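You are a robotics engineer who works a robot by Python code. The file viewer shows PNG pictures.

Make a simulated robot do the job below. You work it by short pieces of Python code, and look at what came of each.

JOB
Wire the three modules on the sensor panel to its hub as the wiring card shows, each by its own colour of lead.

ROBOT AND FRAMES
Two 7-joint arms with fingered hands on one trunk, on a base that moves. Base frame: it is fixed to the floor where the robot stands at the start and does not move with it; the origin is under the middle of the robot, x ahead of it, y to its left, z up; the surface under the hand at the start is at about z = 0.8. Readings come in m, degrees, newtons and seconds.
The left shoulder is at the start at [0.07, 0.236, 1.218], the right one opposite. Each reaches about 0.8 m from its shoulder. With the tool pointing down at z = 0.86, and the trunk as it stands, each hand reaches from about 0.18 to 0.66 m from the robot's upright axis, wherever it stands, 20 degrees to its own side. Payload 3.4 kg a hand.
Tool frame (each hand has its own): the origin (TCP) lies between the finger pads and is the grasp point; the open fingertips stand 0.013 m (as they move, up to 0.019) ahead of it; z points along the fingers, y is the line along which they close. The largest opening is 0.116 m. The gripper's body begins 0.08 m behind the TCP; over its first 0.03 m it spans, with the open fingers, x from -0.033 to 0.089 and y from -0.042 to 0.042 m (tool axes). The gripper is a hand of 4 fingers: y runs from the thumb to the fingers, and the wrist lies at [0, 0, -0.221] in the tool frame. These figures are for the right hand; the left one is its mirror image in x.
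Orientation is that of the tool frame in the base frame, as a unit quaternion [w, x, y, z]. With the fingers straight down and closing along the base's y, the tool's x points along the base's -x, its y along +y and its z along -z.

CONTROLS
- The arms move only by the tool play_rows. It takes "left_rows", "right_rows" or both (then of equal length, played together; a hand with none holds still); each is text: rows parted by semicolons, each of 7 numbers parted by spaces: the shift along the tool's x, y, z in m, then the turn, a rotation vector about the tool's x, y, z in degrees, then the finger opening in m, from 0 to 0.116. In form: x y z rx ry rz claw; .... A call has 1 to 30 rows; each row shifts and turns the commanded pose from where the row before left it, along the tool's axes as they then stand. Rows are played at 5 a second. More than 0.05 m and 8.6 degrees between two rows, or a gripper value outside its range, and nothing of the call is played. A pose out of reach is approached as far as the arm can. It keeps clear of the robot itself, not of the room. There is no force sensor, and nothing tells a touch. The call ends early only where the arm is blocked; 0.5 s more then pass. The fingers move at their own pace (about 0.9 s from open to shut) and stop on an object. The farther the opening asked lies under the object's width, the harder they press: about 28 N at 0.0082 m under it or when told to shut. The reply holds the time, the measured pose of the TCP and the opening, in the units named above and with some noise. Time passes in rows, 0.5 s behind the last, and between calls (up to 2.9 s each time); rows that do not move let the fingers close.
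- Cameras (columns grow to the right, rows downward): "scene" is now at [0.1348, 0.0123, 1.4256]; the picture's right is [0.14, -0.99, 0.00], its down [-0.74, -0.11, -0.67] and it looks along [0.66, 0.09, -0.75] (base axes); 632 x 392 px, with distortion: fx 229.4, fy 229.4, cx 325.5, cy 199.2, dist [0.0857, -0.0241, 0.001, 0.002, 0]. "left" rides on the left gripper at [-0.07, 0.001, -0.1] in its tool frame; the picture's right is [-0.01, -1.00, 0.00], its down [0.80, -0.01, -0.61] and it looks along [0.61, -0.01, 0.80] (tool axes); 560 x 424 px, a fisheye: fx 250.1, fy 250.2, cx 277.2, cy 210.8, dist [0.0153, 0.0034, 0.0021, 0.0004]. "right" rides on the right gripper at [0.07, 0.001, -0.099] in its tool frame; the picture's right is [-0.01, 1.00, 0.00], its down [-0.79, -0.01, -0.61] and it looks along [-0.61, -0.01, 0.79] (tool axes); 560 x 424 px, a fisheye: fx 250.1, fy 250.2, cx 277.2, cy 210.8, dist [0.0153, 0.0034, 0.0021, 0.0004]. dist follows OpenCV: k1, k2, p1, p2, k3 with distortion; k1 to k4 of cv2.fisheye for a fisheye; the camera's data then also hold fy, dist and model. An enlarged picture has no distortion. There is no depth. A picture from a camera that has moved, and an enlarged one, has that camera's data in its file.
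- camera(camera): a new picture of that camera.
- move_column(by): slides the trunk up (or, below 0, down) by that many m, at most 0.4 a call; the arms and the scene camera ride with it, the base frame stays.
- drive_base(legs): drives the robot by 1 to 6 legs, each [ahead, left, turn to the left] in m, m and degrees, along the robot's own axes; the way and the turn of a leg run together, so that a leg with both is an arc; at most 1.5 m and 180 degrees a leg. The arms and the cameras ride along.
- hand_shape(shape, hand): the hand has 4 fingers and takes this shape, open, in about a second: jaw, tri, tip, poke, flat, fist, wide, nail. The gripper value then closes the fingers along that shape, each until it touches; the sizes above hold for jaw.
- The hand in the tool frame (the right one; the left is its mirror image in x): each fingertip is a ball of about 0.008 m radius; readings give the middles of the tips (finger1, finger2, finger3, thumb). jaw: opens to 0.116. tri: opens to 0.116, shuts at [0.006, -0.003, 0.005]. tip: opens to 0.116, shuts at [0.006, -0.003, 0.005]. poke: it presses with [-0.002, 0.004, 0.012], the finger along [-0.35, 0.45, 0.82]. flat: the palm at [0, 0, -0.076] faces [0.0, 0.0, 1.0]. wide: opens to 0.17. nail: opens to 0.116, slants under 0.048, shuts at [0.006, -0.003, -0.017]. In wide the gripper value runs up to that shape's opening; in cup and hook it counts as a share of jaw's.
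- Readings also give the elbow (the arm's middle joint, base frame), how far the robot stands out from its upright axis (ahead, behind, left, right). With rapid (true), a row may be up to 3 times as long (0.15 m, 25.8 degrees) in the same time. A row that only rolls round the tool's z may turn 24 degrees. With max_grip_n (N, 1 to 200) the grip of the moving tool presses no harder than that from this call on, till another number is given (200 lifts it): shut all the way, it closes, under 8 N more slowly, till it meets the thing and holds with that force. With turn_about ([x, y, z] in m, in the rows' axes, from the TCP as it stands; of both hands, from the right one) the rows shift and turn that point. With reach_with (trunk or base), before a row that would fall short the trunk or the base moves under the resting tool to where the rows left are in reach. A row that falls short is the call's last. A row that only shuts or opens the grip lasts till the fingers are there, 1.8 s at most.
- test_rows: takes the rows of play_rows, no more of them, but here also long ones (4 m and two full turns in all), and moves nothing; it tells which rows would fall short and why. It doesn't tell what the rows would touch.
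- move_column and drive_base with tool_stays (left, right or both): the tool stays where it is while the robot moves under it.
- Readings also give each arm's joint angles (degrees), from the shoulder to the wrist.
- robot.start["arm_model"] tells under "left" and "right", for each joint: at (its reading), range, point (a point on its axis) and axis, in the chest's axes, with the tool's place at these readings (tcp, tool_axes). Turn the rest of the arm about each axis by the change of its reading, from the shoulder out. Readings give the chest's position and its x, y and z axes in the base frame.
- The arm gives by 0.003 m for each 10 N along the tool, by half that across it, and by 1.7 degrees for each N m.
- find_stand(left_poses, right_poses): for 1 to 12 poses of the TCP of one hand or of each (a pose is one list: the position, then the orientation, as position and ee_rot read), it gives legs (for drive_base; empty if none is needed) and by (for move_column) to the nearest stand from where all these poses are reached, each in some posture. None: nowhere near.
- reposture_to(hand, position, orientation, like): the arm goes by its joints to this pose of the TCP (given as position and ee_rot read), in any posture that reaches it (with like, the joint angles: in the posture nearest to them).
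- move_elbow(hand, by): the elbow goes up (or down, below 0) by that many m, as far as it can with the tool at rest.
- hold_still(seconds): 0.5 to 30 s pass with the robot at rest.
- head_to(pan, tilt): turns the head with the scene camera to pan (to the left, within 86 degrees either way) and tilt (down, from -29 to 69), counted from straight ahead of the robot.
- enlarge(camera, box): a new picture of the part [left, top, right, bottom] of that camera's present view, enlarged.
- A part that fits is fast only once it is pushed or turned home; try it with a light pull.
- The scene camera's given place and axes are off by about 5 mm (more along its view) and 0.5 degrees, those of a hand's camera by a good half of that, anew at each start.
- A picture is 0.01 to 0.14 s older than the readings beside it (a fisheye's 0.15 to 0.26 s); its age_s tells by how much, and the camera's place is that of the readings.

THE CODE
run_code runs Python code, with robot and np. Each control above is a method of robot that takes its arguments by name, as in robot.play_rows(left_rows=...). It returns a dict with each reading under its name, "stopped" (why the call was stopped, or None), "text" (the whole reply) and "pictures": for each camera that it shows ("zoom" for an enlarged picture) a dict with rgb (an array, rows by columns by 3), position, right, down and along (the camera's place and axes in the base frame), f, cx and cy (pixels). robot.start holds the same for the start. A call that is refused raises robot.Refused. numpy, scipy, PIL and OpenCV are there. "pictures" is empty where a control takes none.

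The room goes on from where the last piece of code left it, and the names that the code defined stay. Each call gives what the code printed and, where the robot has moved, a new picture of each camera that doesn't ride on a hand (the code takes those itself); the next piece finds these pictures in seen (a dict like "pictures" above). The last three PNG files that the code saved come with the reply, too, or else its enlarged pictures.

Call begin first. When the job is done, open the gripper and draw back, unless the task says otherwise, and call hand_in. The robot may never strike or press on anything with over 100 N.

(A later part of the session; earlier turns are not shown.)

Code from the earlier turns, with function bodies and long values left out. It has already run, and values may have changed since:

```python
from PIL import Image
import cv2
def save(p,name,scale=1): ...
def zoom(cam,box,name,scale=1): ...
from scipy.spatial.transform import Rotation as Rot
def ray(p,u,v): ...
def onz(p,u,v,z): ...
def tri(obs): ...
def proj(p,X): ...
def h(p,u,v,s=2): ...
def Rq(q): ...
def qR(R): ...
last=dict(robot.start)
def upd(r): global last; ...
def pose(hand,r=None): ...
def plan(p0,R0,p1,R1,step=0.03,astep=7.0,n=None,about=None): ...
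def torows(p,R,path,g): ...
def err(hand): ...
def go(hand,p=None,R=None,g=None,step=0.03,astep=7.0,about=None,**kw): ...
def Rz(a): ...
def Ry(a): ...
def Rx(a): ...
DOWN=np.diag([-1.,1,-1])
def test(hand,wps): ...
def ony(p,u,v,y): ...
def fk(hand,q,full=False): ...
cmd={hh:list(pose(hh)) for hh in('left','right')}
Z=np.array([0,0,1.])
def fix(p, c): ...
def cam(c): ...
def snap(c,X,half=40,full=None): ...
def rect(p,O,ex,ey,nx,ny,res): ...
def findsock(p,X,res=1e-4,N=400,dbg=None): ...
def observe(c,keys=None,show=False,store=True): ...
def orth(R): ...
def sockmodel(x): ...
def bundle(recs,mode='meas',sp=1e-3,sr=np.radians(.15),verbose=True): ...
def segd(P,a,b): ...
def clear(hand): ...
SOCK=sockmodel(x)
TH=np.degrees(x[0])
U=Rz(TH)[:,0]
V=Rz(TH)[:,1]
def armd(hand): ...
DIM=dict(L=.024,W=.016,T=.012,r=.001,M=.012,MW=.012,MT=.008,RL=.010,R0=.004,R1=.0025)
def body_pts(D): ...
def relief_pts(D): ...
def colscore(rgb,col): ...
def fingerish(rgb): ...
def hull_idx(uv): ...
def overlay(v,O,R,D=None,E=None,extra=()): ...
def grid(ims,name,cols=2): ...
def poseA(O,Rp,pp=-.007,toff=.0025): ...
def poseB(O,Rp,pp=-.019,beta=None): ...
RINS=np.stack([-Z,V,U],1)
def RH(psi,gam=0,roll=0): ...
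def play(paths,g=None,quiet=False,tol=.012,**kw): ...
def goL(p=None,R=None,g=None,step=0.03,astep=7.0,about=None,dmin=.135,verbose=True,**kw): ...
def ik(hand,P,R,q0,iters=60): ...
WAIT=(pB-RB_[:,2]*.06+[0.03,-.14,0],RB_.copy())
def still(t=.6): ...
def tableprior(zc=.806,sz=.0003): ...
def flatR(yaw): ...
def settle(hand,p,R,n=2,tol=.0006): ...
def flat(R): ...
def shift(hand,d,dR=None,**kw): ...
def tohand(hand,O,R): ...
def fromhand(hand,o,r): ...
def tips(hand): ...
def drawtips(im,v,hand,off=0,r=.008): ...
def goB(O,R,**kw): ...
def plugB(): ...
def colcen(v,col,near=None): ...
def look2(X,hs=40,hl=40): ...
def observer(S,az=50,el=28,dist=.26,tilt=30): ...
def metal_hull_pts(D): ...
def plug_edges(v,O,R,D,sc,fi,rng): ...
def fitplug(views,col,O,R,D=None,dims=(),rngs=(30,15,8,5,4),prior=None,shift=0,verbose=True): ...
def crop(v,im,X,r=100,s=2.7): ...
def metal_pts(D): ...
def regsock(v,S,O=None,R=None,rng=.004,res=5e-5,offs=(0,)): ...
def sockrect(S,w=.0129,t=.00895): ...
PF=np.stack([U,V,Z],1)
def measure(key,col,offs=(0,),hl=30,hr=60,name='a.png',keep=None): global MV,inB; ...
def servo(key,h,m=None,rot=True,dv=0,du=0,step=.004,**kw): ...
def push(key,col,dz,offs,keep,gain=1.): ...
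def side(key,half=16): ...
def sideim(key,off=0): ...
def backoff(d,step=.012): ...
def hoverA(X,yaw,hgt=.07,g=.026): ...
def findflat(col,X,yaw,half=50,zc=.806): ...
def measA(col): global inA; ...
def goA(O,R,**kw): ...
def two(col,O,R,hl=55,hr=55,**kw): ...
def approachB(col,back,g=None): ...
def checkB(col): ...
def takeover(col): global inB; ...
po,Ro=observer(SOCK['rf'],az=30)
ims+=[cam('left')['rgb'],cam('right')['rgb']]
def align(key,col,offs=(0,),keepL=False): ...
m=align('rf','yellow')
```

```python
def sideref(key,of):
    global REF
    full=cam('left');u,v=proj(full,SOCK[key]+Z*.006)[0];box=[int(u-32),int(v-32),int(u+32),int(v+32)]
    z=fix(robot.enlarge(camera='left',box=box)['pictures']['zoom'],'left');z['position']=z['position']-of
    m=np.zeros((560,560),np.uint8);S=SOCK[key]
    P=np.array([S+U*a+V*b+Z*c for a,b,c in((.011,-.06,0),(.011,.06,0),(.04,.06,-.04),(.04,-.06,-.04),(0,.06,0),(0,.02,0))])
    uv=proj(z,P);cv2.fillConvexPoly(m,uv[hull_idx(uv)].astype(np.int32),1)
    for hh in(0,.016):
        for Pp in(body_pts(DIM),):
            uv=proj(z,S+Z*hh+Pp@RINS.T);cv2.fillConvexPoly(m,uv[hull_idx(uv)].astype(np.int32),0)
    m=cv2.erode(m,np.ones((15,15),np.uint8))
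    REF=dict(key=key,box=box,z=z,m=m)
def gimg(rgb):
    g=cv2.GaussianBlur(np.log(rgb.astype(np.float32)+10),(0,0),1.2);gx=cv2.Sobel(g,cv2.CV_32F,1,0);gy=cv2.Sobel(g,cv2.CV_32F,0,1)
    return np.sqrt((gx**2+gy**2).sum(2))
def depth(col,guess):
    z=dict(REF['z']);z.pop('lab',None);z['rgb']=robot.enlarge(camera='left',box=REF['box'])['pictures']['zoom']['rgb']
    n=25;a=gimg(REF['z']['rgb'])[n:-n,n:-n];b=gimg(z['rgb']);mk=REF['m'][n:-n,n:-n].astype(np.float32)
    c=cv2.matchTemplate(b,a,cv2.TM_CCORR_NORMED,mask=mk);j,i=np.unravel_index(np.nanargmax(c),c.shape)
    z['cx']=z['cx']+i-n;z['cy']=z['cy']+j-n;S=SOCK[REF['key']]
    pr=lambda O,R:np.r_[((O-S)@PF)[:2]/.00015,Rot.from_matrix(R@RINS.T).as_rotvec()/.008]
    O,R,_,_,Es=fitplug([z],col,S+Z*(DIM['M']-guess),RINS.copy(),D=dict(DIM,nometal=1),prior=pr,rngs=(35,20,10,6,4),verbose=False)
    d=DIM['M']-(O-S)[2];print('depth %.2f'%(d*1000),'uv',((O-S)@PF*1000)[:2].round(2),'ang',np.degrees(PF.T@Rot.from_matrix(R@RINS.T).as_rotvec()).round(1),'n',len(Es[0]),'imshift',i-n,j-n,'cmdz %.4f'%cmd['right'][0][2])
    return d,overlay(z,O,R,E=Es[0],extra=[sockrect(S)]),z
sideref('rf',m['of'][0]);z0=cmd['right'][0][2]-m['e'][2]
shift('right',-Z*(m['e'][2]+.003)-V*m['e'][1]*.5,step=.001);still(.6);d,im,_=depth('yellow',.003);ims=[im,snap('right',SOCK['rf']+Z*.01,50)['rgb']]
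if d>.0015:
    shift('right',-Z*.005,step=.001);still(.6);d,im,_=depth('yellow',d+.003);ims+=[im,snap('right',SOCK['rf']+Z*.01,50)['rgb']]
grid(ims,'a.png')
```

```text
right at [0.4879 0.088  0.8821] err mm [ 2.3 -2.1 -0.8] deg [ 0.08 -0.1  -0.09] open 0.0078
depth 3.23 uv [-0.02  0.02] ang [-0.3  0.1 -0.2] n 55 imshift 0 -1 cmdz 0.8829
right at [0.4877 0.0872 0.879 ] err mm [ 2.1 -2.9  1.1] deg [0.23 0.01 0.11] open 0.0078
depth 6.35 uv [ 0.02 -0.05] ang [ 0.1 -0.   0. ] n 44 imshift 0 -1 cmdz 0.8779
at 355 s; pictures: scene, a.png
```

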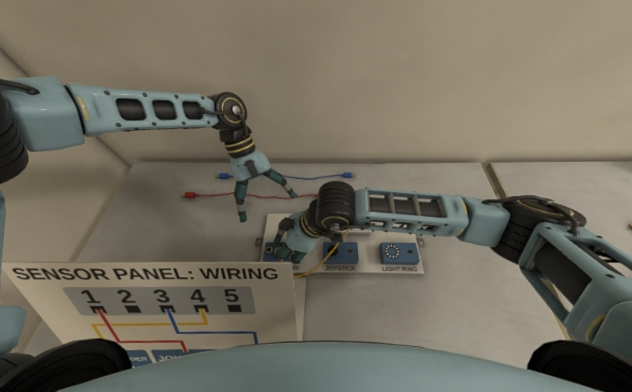

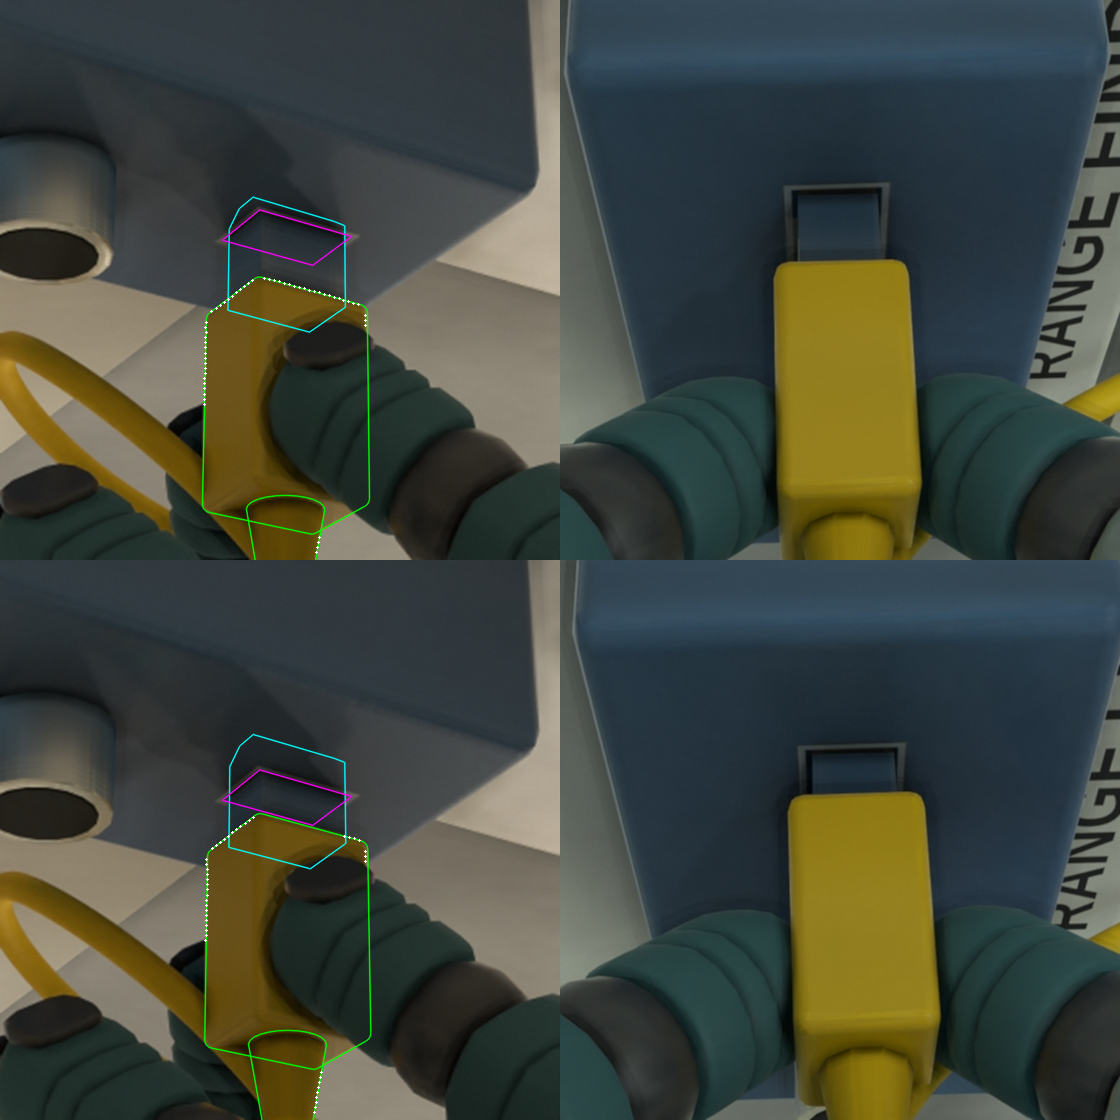

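```python
DARK=[42]
def fingerish(rgb):
    f=cv2.GaussianBlur(rgb.astype(np.float32),(0,0),1);r,g,b=f[...,0],f[...,1],f[...,2]
    return ((g>r*1.35+2)&(b<g*1.15)&(b>g*.7))|(f.max(2)<DARK[0])
def home(key,col,d,z0):
    DARK[0]=0;ims=[]
    for over in(-.001,.002,.005,.0075):
        zt=z0-.012-over
        if zt>cmd['right'][0][2]: continue
        shift('right',Z*(zt-cmd['right'][0][2]),step=.001,quiet=True);still(.6);d,im,_=depth(col,min(d+.002,.012));print('   tips',last['right_fingertips'][0],last['right_fingertips'][3])
    ims=[im,snap('right',SOCK[key]+Z*.01,50)['rgb']]
    DARK[0]=42;return d,ims
def pull(key,col,d,z0):
    DARK[0]=0
    shift('right',Z*(z0-.012+.002-cmd['right'][0][2]),step=.0015);still(.6);d,im,_=depth(col,d)
    ims=[im,snap('right',SOCK[key]+Z*.01,50)['rgb']];DARK[0]=42;return d,ims
d,ims=home('rf','yellow',d,z0)
if d>.011:
    d,ims2=pull('rf','yellow',d,z0);ims+=ims2
grid(ims,'a.png')
```

```text
depth 7.72 uv [-0.04  0.07] ang [-0.4 -0.2  0. ] n 63 imshift 0 -2 cmdz 0.8749
   tips [0.02, 0.0127, 0.0042] [0.0182, -0.0107, 0.0037]
depth 10.82 uv [-0.29  0.35] ang [-1.8 -0.7 -0.1] n 71 imshift -1 -3 cmdz 0.8719
   tips [0.02, 0.0127, 0.0042] [0.0182, -0.0107, 0.0037]
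depth 12.73 uv [-0.09  0.16] ang [-0.6 -0.3 -0.1] n 66 imshift 0 -3 cmdz 0.8689
   tips [0.02, 0.0127, 0.0042] [0.0182, -0.0107, 0.0037]
depth 12.95 uv [-0.1   0.23] ang [-0.5 -0.3 -0.1] n 68 imshift 1 -1 cmdz 0.8664
   tips [0.02, 0.0127, 0.0042] [0.0182, -0.0107, 0.0037]
right at [0.4864 0.0875 0.8732] err mm [ 0.8 -2.6 -2.7] deg [ 0.15 -0.02 -0.07] open 0.008
depth 12.61 uv [-0.19  0.33] ang [-1.3 -0.7 -0.2] n 66 imshift 0 2 cmdz 0.8759
at 364 s; pictures: scene, a.png
```

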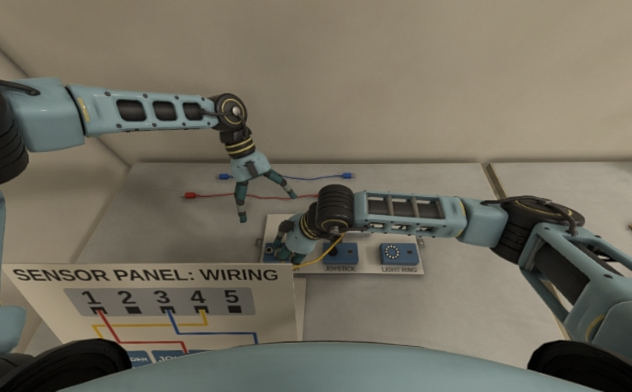

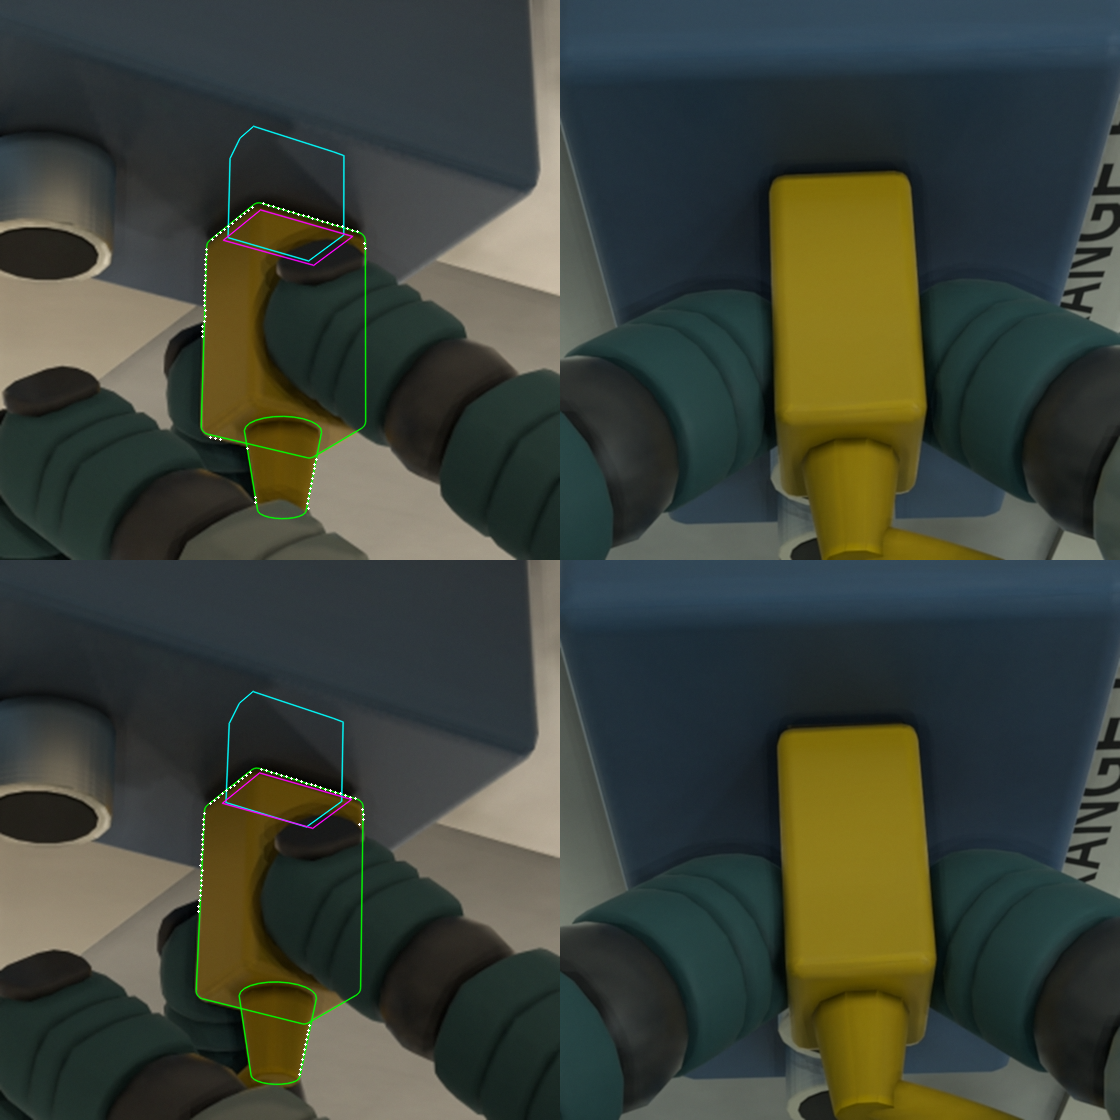

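```python
shift('right',-Z*.0027,step=.0015)
go('right',g=.034)
backoff(.03,.008);still();ims=[cam('left')['rgb'],cam('right')['rgb']]
DARK[0]=0;d,im,_=depth('yellow',.0125);DARK[0]=42
shift('right',Z*.05+U*.015-V*.02,step=.012);still();ims+=[cam('left')['rgb'],cam('right')['rgb']];clear('right')
grid(ims,'a.png');Image.fromarray(im).save('b.png')
```

```text
right at [0.4862 0.0876 0.8728] err mm [ 0.6 -2.5 -0.4] deg [ 0.24 -0.14  0.06] open 0.0081
right at [0.4867 0.0877 0.8726] err mm [ 1.1 -2.4 -0.6] deg [ 0.05  0.07 -0.13] open 0.0349
right at [0.4892 0.0706 0.8988] err mm [ 1.4 -3.6  0.3] deg [ 0.31 -0.01 -0.07] open 0.0349
depth 12.63 uv [-0.24  0.23] ang [-1.1 -0.9  0.3] n 141 imshift 2 2 cmdz 0.8985
right at [0.5078 0.0554 0.9427] err mm [ 2.6 -0.9 -5.8] deg [ 1.01 -0.2   0.11] open 0.0344
right card dist: upper 0.358 fore 0.166 hand 0.089 elbow [ 0.507 -0.37   1.096] q [58.4, 30.8, -78.4, 120.7, -113.3, 65.4, 85.4]
at 370 s; pictures: scene, a.png, b.png
```

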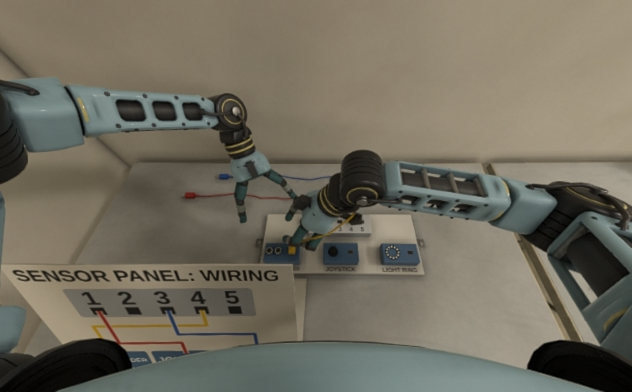

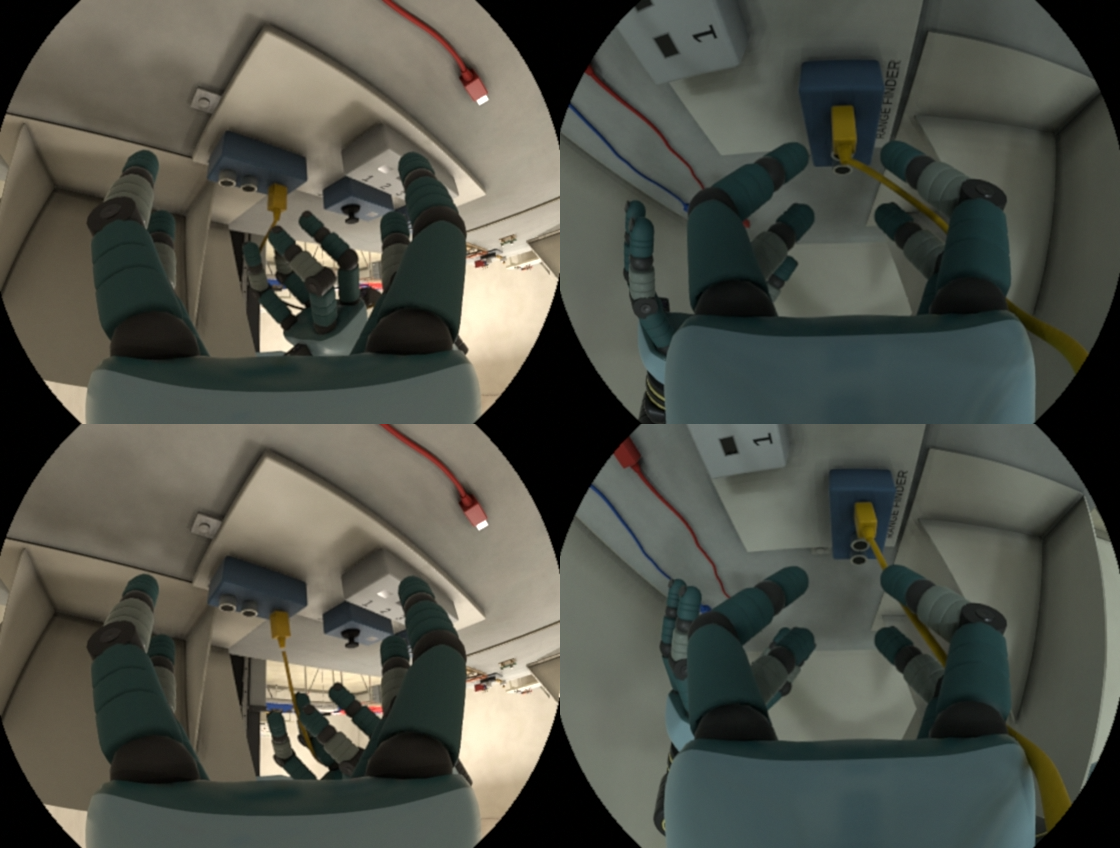

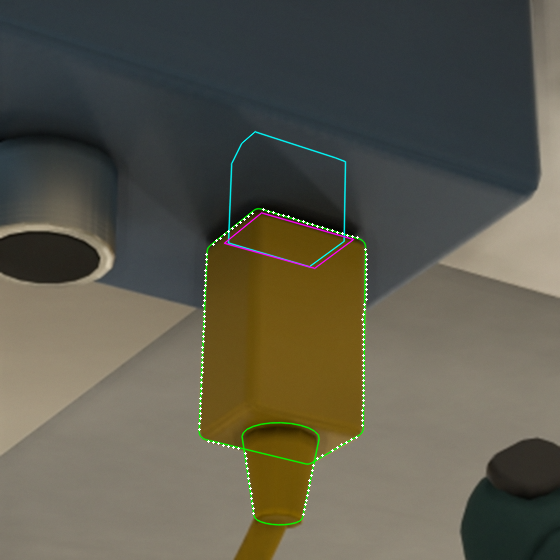

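```python
shift('right',-(Z*.05+U*.015-V*.02)*.6,step=.01);still()
X=pose('right')[0]
save(snap('scene',X+[0,-.06,0],55),'a.png',2);save(snap('left',X+[0,-.02,0.02],90),'b.png',2);save(cam('right'),'c.png',2)
```

```text
right at [0.4947 0.0648 0.9185] err mm [-0.1 -2.2 -0. ] deg [ 0.23 -0.1  -0.09] open 0.0355
at 372 s; pictures: scene, a.png, b.png, c.png
```

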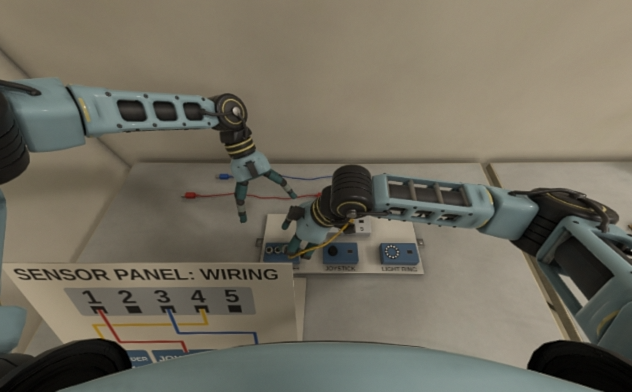

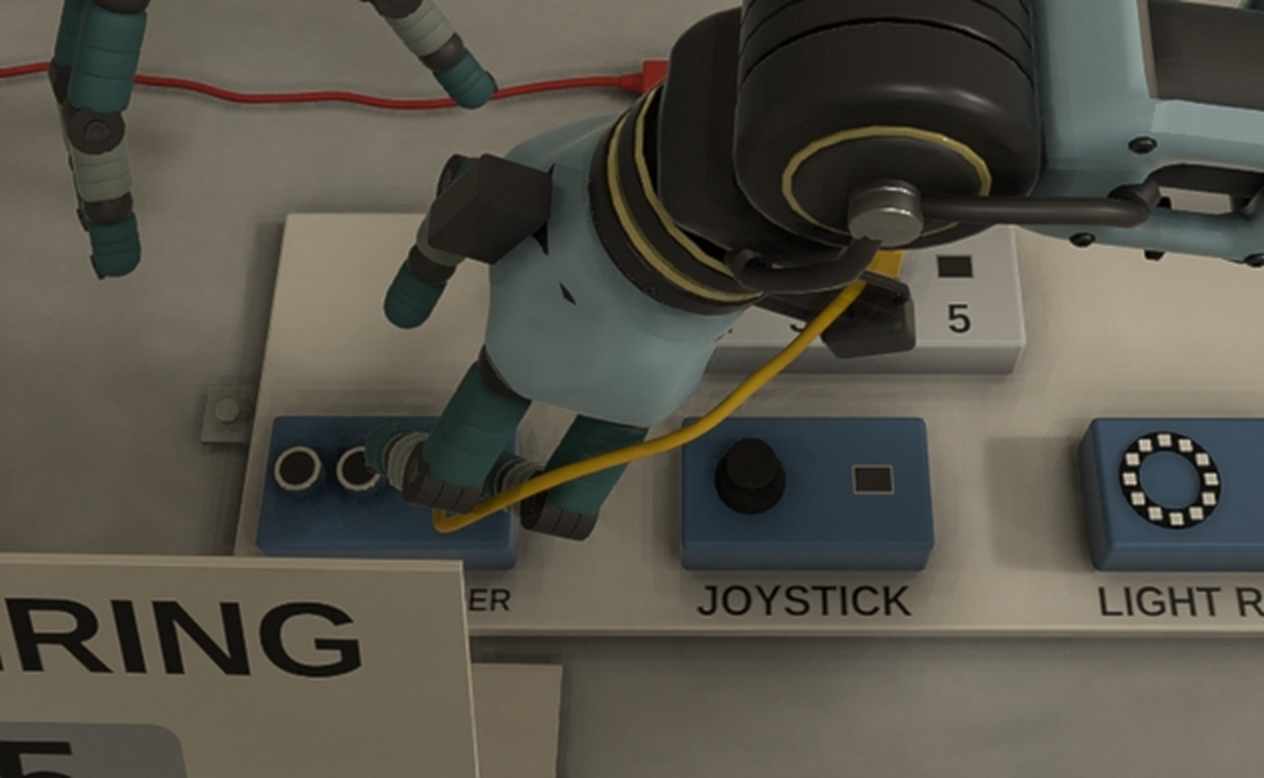

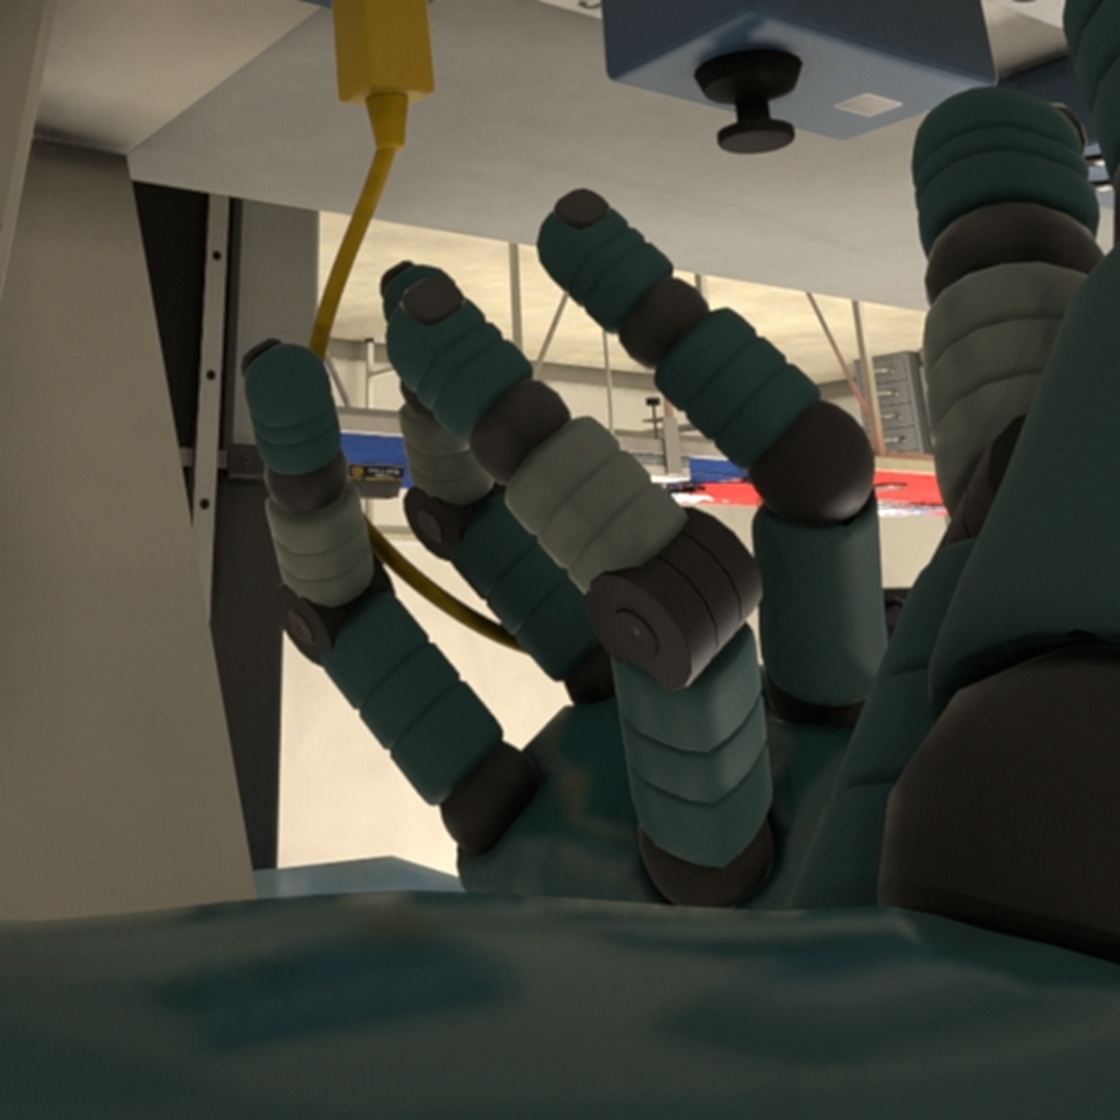

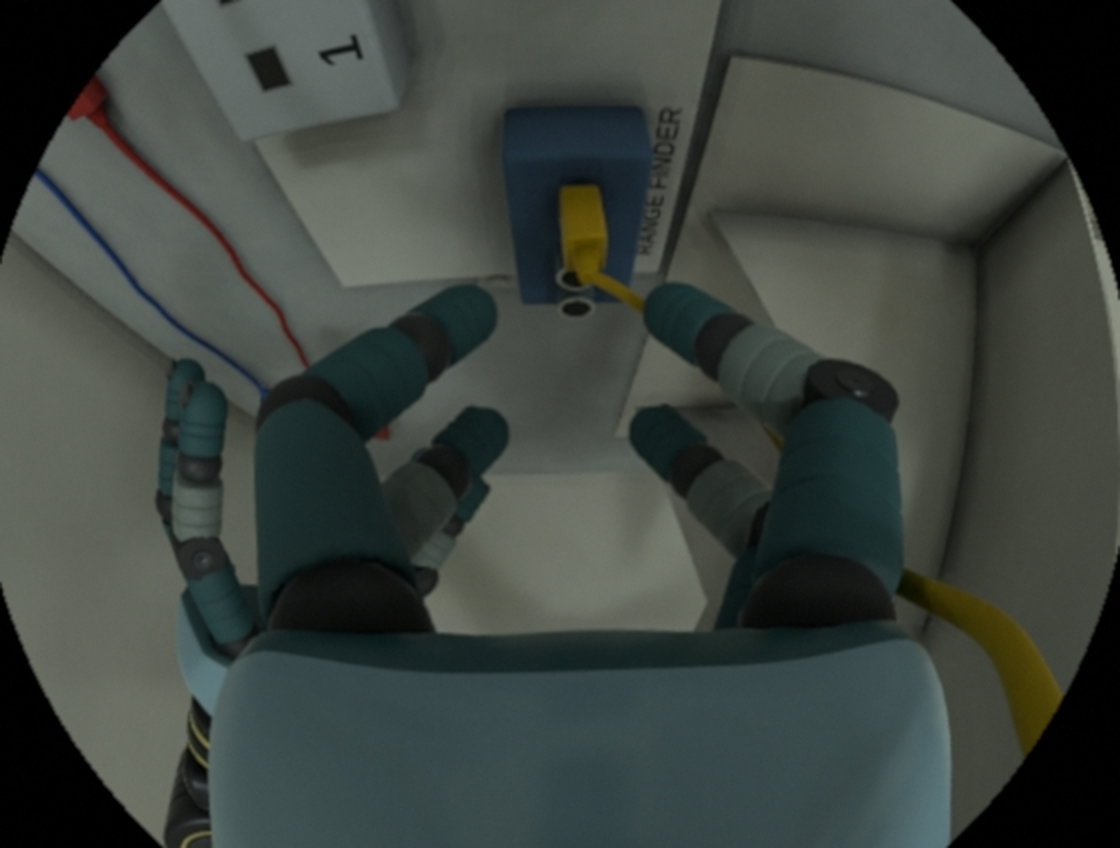

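```python
goL(cmd['left'][0]+[.04,.17,.03],dmin=.15)
ims=[]
def peek(): 
    X=pose('right')[0];return snap('scene',np.array([.54,0.02,.93]),60)['rgb']
shift('right',U*.02+V*.01-Z*.012,step=.006);still();ims.append(peek())
shift('right',U*.015+V*.025-Z*.012,step=.006);still();ims.append(peek())
ims+=[snap('left',np.array([.54,0.02,.93]),80)['rgb'],cam('right')['rgb']]
grid(ims,'a.png')
```

```text
left at [0.6212 0.3148 0.9421] err mm [-2.1 -1.1 -1.1] deg [-0.19  0.07  0.41] open 0.1161
  min card dist 0.166 [97.1, 40.8, -123.2, 57.5, -49.7, 92.5, -51.6]
right at [0.5142 0.0773 0.9077] err mm [ 0.9 -2.2  1.2] deg [ 0.15 -0.02 -0.07] open 0.0355
right at [0.5253 0.1038 0.8931] err mm [ 0.3 -2.4 -1.4] deg [ 0.15 -0.02 -0.07] open 0.0355
at 379 s; pictures: scene, a.png
```

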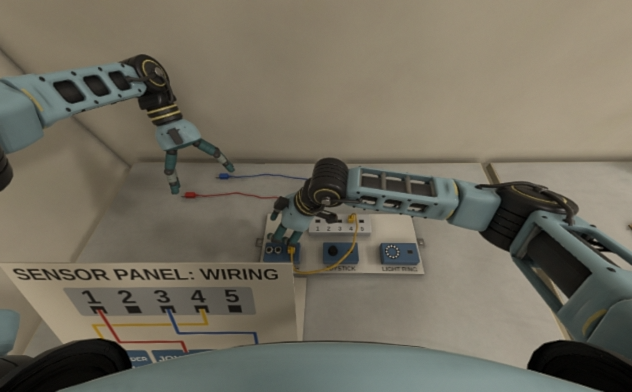

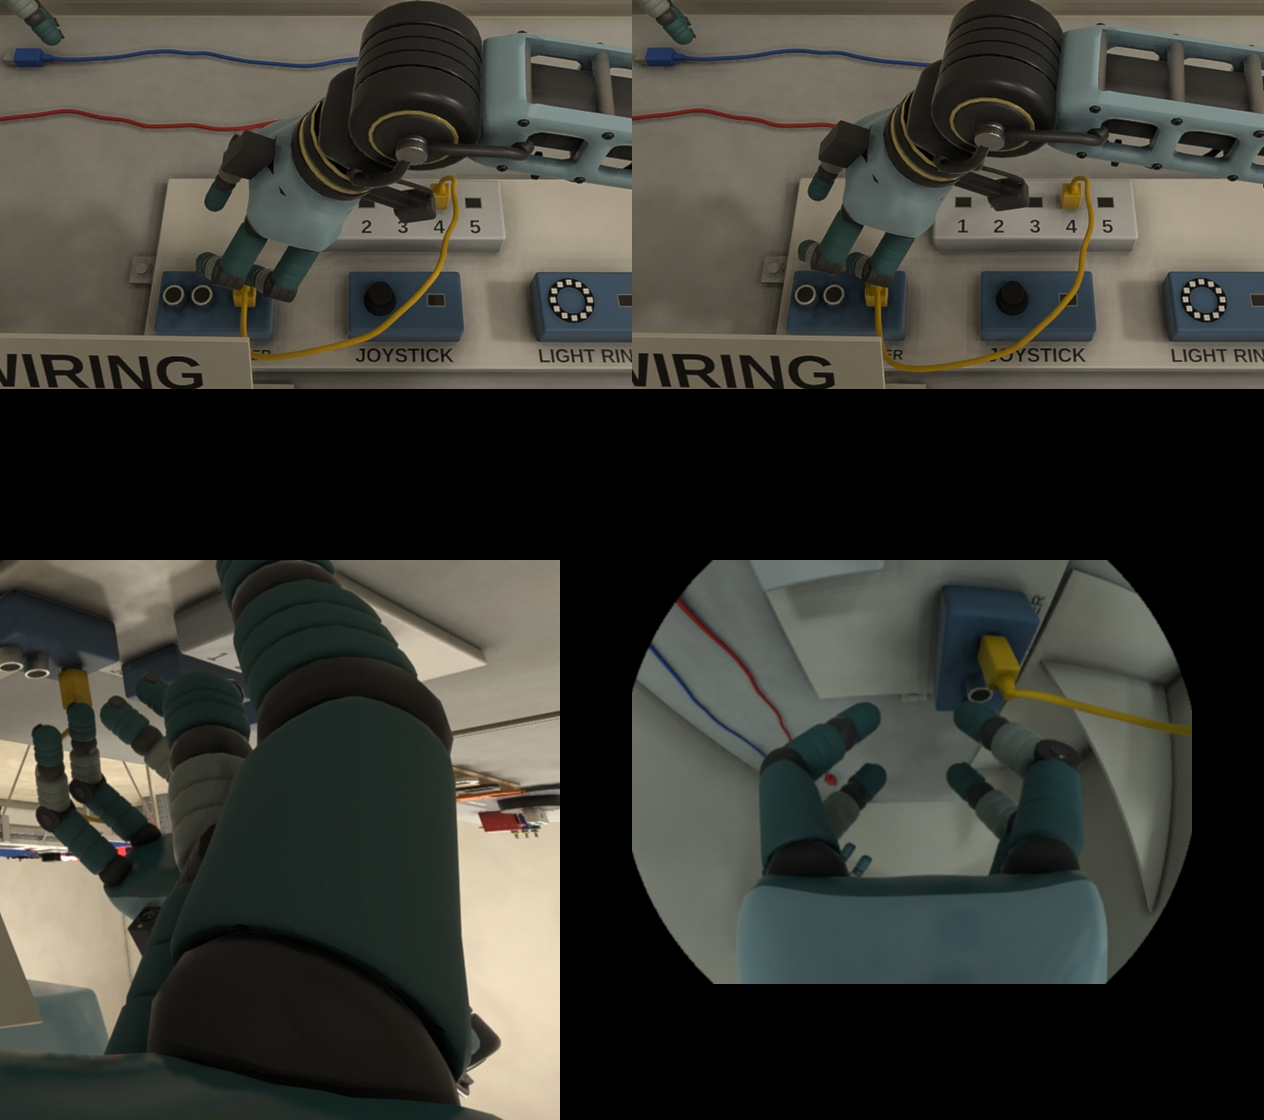

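```python
shift('right',U*.03+Z*.04,step=.01);shift('right',U*.04+Z*.08,step=.02)
go('right',[.66,-.12,1.06]);go('right',*WAIT,g=.036)
def seat(key,col,refs,half=32,views=('left',)):
    # depth of a seated plug; the camera is registered on free hub ports
    S=SOCK[key];v=snap('left',S+Z*.006,half)
    off,rim=regsock(v,S,S+Z*.0005,RINS,offs=refs);v['position']=v['position']-off;DARK[0]=0
    pr=lambda O,R:np.r_[((O-S)@PF)[:2]/.00015,Rot.from_matrix(R@RINS.T).as_rotvec()/.008]
    O,R,_,_,Es=fitplug([v],col,S+Z*.0005,RINS.copy(),D=dict(DIM,nometal=1),prior=pr,rngs=(25,15,10,6,4));DARK[0]=42
    print(key,'depth %.2f'%((DIM['M']-(O-S)[2])*1000),'uv',((O-S)@PF*1000)[:2].round(2),'off',off*1000)
    return overlay(v,O,R,E=Es[0],extra=[sockrect(S+V*.02995*k) for k in refs])
po,Ro=observer(SOCK['4'],az=45,el=26,dist=.24)
goL(po+[0,.1,.07],Ro,dmin=.15);goL(po,Ro,dmin=.15);still(1)
ims=[seat('4','yellow',(1,-1),half=42),snap('left',SOCK['4']+Z*.005,20)['rgb'],snap('left',SOCK['rf']+Z*.005,20)['rgb'],snap('right',SOCK['4']+Z*.005,20)['rgb']]
grid(ims,'a.png');save(cam('left'),'b.png',2)
```

```text
right at [0.5562 0.108  0.9353] err mm [ 1.4 -2.   0.8] deg [ 0.15 -0.02 -0.07] open 0.0355
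right at [0.5952 0.1154 1.0141] err mm [ 0.8  0.3 -0.4] deg [-0.02 -0.06  0.01] open 0.0355
right at [ 0.6615 -0.1241  1.0609] err mm [ 1.5 -4.1  0.9] deg [ 0.13 -0.   -0.15] open 0.0355
right at [ 0.682  -0.1777  1.0901] err mm [ 1.5 -1.4 -0.5] deg [ 0.36 -0.01 -0.1 ] open 0.0375
left at [0.6547 0.115  0.9654] err mm [-2.   1.4 -1. ] deg [ 0.06 -0.01  0.12] open 0.1161
  min card dist 0.168 [99.3, 28.1, -117.1, 69.7, -43.6, 78.1, -15.8]
left at [0.6544 0.0154 0.8948] err mm [-2.3  1.8 -1.6] deg [-0.03 -0.02  0.29] open 0.1161
  min card dist 0.143 [91.0, 12.7, -118.3, 61.9, -42.6, 68.8, -12.0]
fit: edges [119] res med 0.43, 90% 1.16 px 
4 depth 12.61 uv [-0.48  0.19] off [2.7691 2.7752 0.    ]
at 395 s; pictures: scene, a.png, b.png
```

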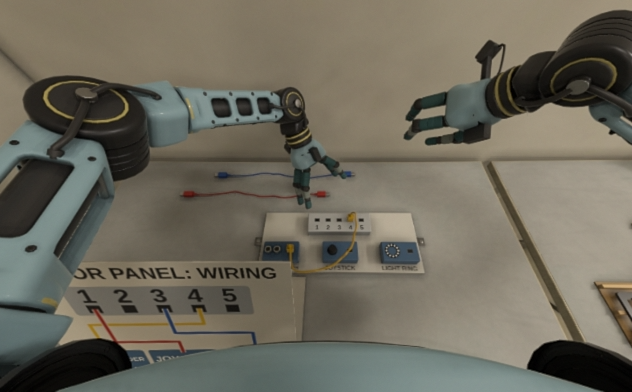

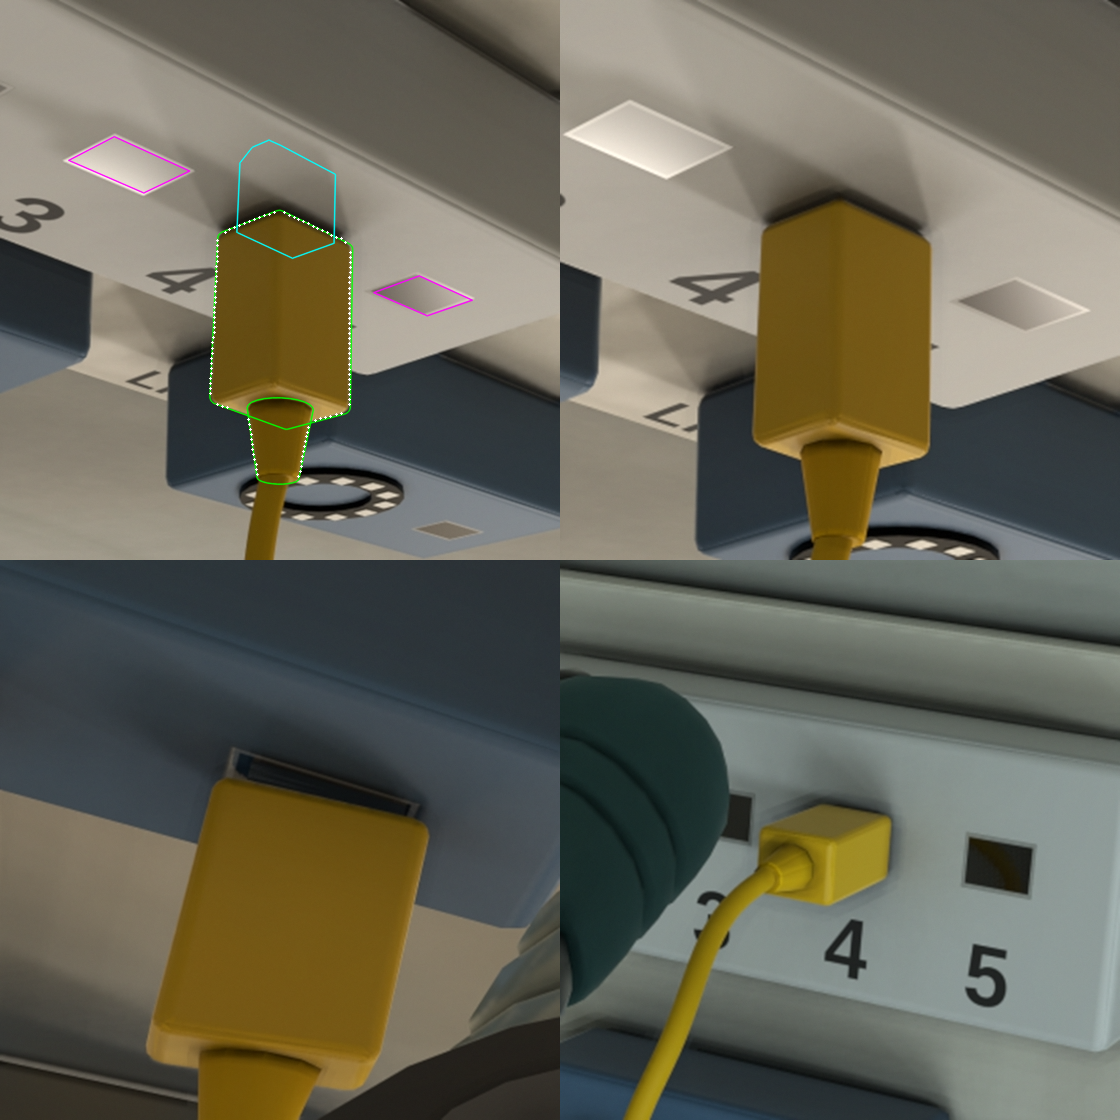

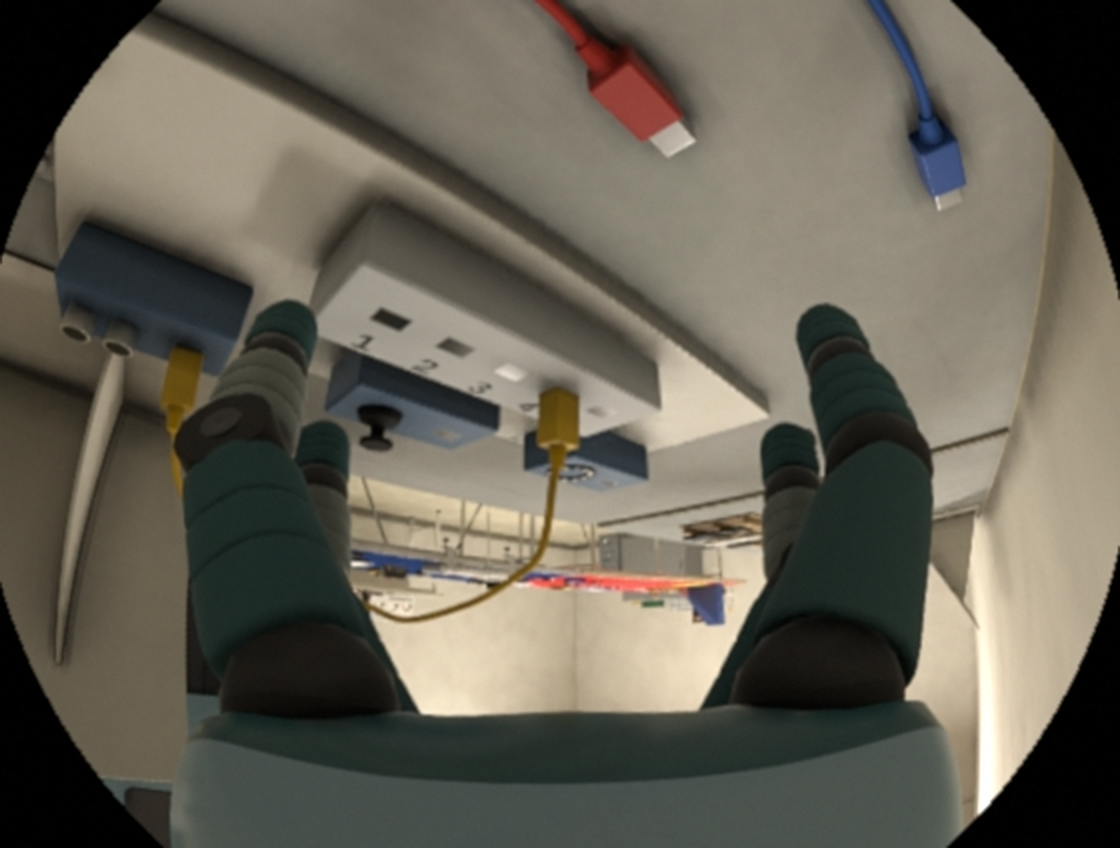

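```python
po,Ro=observer(SOCK['rf'],az=55,el=24,dist=.30)
goL(cmd['left'][0]+[0,.1,.06],dmin=.15);goL(po,Ro,dmin=.15)
RW=Rz(180+TH)@DOWN@Ry(-8)
print(RW[:,2])
pinW=SOCK['rf']+Z*.022
pW=pinW-RW@[-.019,0,.004]
go('right',[.64,-.05,1.06],RW,g=.032);clear('right')
go('right',pW+U*.05+Z*.10);clear('right')
go('right',pW+Z*.04,step=.015);settle('right',pW+Z*.04,RW);clear('right');still()
grid([cam('right')['rgb'],cam('left')['rgb'],snap('right',pinW,60)['rgb'],snap('left',pinW+Z*.02,50)['rgb']],'a.png')
```

```text
left at [0.6533 0.1152 0.9559] err mm [-3.4  1.6 -0.5] deg [-0.17 -0.12  0.07] open 0.1161
  min card dist 0.176 [104.3, 24.8, -128.0, 69.7, -34.0, 74.0, -20.7]
left at [0.563  0.2186 0.9147] err mm [-1.6  0.1  1.6] deg [-0.25  0.1   0.33] open 0.1161
  min card dist 0.149 [100.7, 57.3, -123.5, 95.4, -53.5, 68.3, -12.6]
[-0.138  -0.0177 -0.9903]
right at [ 0.6405 -0.0524  1.0585] err mm [ 0.5 -2.4 -1.5] deg [-0.04 -0.19  0.16] open 0.0314
right card dist: upper 0.356 fore 0.341 hand 0.250 elbow [ 0.549 -0.323  1.21 ] q [86.4, 21.6, -75.3, 87.2, -86.9, 106.3, -23.5]
right at [0.557  0.0825 0.9651] err mm [-0.5 -0.1 -0.9] deg [-0.04 -0.19  0.16] open 0.0314
right card dist: upper 0.297 fore 0.212 hand 0.144 elbow [ 0.54  -0.216  1.181] q [80.5, -0.7, -86.3, 79.6, -92.5, 93.3, -9.9]
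right at [0.5074 0.0747 0.9051] err mm [-0.5 -1.5 -0.9] deg [-0.03 -0.31  0.16] open 0.0314
right settled [ 1.7 -0.1  0.5] [ 0.38 -0.05 -0.33]
right card dist: upper 0.295 fore 0.154 hand 0.088 elbow [ 0.535 -0.227  1.151] q [74.6, 1.5, -92.0, 88.4, -97.6, 87.1, -2.4]
at 408 s; pictures: scene, a.png
```

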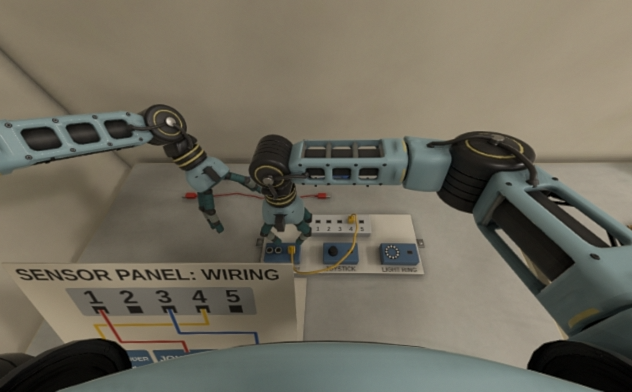

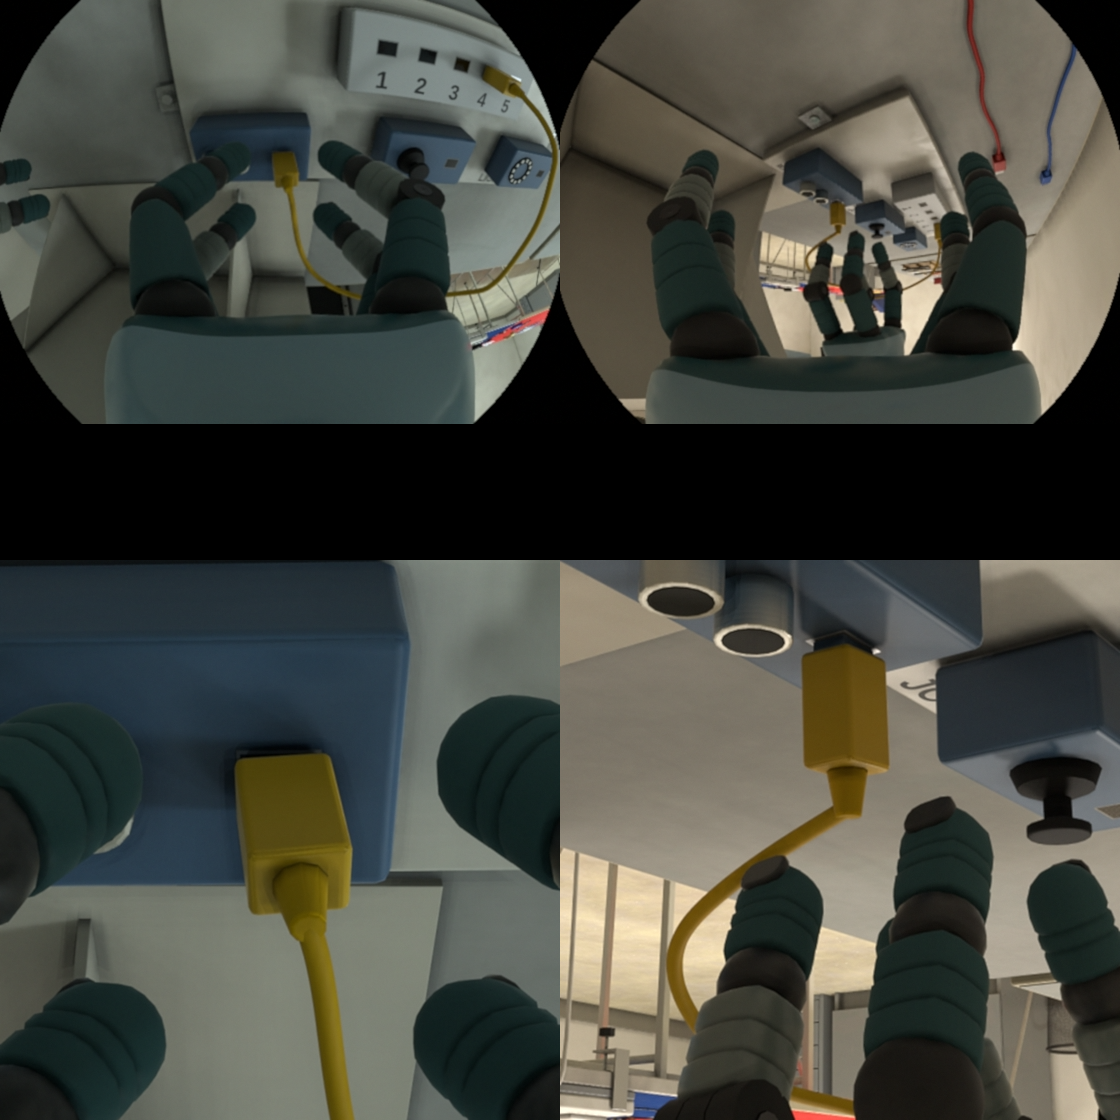

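```python
O,R,sh,vs,ims,D=two('yellow',SOCK['rf']+Z*.0035,RINS.copy(),hl=35,hr=60,D=dict(DIM,nometal=1));print((O+sh[1]-SOCK['rf'])@PF*1000,(O+sh[0]-SOCK['rf'])@PF*1000)
pinW=O+sh[1]-R[:,0]*.0205;pW=pinW-RW@[-.019,0,.004]
shift('right',pW+Z*.012-pose('right')[0],g=.024,step=.006);settle('right',pW+Z*.012,RW)
shift('right',-Z*.012,step=.004);settle('right',pW,RW,n=1);still()
O,R,sh,vs,ims,D=two('yellow',O,R,hl=35,hr=60,D=dict(DIM,nometal=1));print('pinch in B',tohand('right',O+sh[1]-R[:,0]*.0205,R)[0])
drawtips(ims[0],vs[0],'right',sh[0]-sh[1]);drawtips(ims[1],vs[1],'right');grid(ims,'a.png')
```

```text
fit: edges [95, 58] res med 0.21, 90% 0.83 px shift [[1.3, 0.6, 0.9], [-1.3, -0.6, -0.9]]
[-2.8672 -1.3421 -0.7705] [-0.0478 -0.5748  1.0598]
right at [0.5041 0.0731 0.8768] err mm [ 0.7 -1.  -1.3] deg [ 0.17 -0.09  0.11] open 0.0239
right settled [0.1 2.4 1.1] [-0.4   0.02  0.19]
right at [0.5059 0.0749 0.8631] err mm [ 1.9 -1.2 -1.4] deg [ 0.03 -0.12 -0.03] open 0.0239
right settled [-1.4 -1.   1.1] [ 0.18 -0.05  0.15]
fit: edges [26, 78] res med 0.25, 90% 0.55 px shift [[0.8, 0.8, -0.2], [-0.8, -0.8, 0.2]]
pinch in B [-0.0155 -0.0012  0.0015]
at 413 s; pictures: scene, a.png
```

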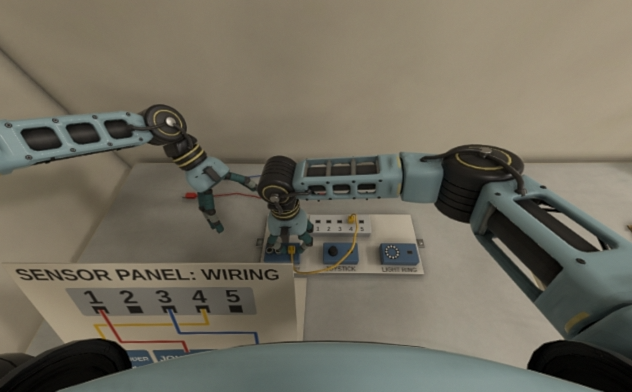

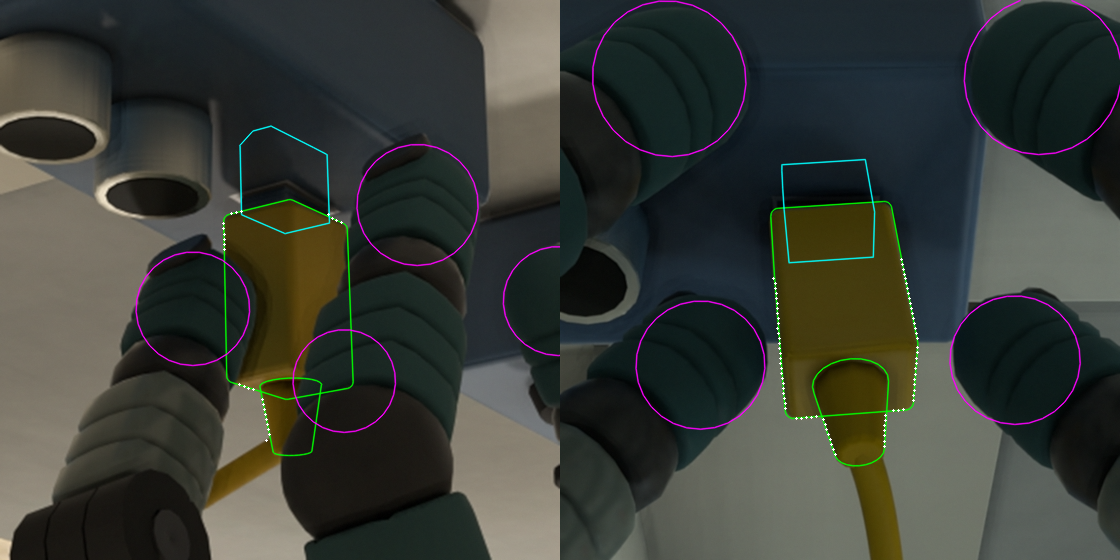

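```python
shift('right',RW@[.0025,-.0012,-.001])
go('right',g=.006,max_grip_n=25);print(last['right_fingertips']);still()
ims=[snap('left',SOCK['rf']+Z*.006,20)['rgb']]
for dz in(.006,.003,.003):
    shift('right',-Z*dz,step=.001);still();ims.append(snap('left',SOCK['rf']+Z*.006,20)['rgb'])
grid(ims,'a.png');save(snap('right',SOCK['rf']+Z*.01,50),'b.png')
```

```text
right at [0.5063 0.0736 0.8642] err mm [ 0.7 -1.9 -1.5] deg [ 0.22 -0.06  0.23] open 0.0239
right at [0.5064 0.0739 0.864 ] err mm [ 0.8 -1.6 -1.7] deg [ 0.22 -0.06  0.23] open 0.0098
[[0.019, 0.0052, 0.0015], [-0.0191, 0.0134, 0.0036], [-0.0191, -0.014, 0.0039], [0.0179, -0.0056, 0.0017]]
right at [0.5062 0.0731 0.863 ] err mm [ 0.6 -2.4  3.3] deg [0.18 0.39 0.12] open 0.0106
right at [0.5059 0.0751 0.8613] err mm [ 0.3 -0.4  4.6] deg [0.18 0.39 0.12] open 0.0107
right at [0.5076 0.0754 0.8592] err mm [ 2.  -0.1  5.5] deg [0.29 0.4  0.11] open 0.011
at 421 s; pictures: scene, a.png, b.png
```

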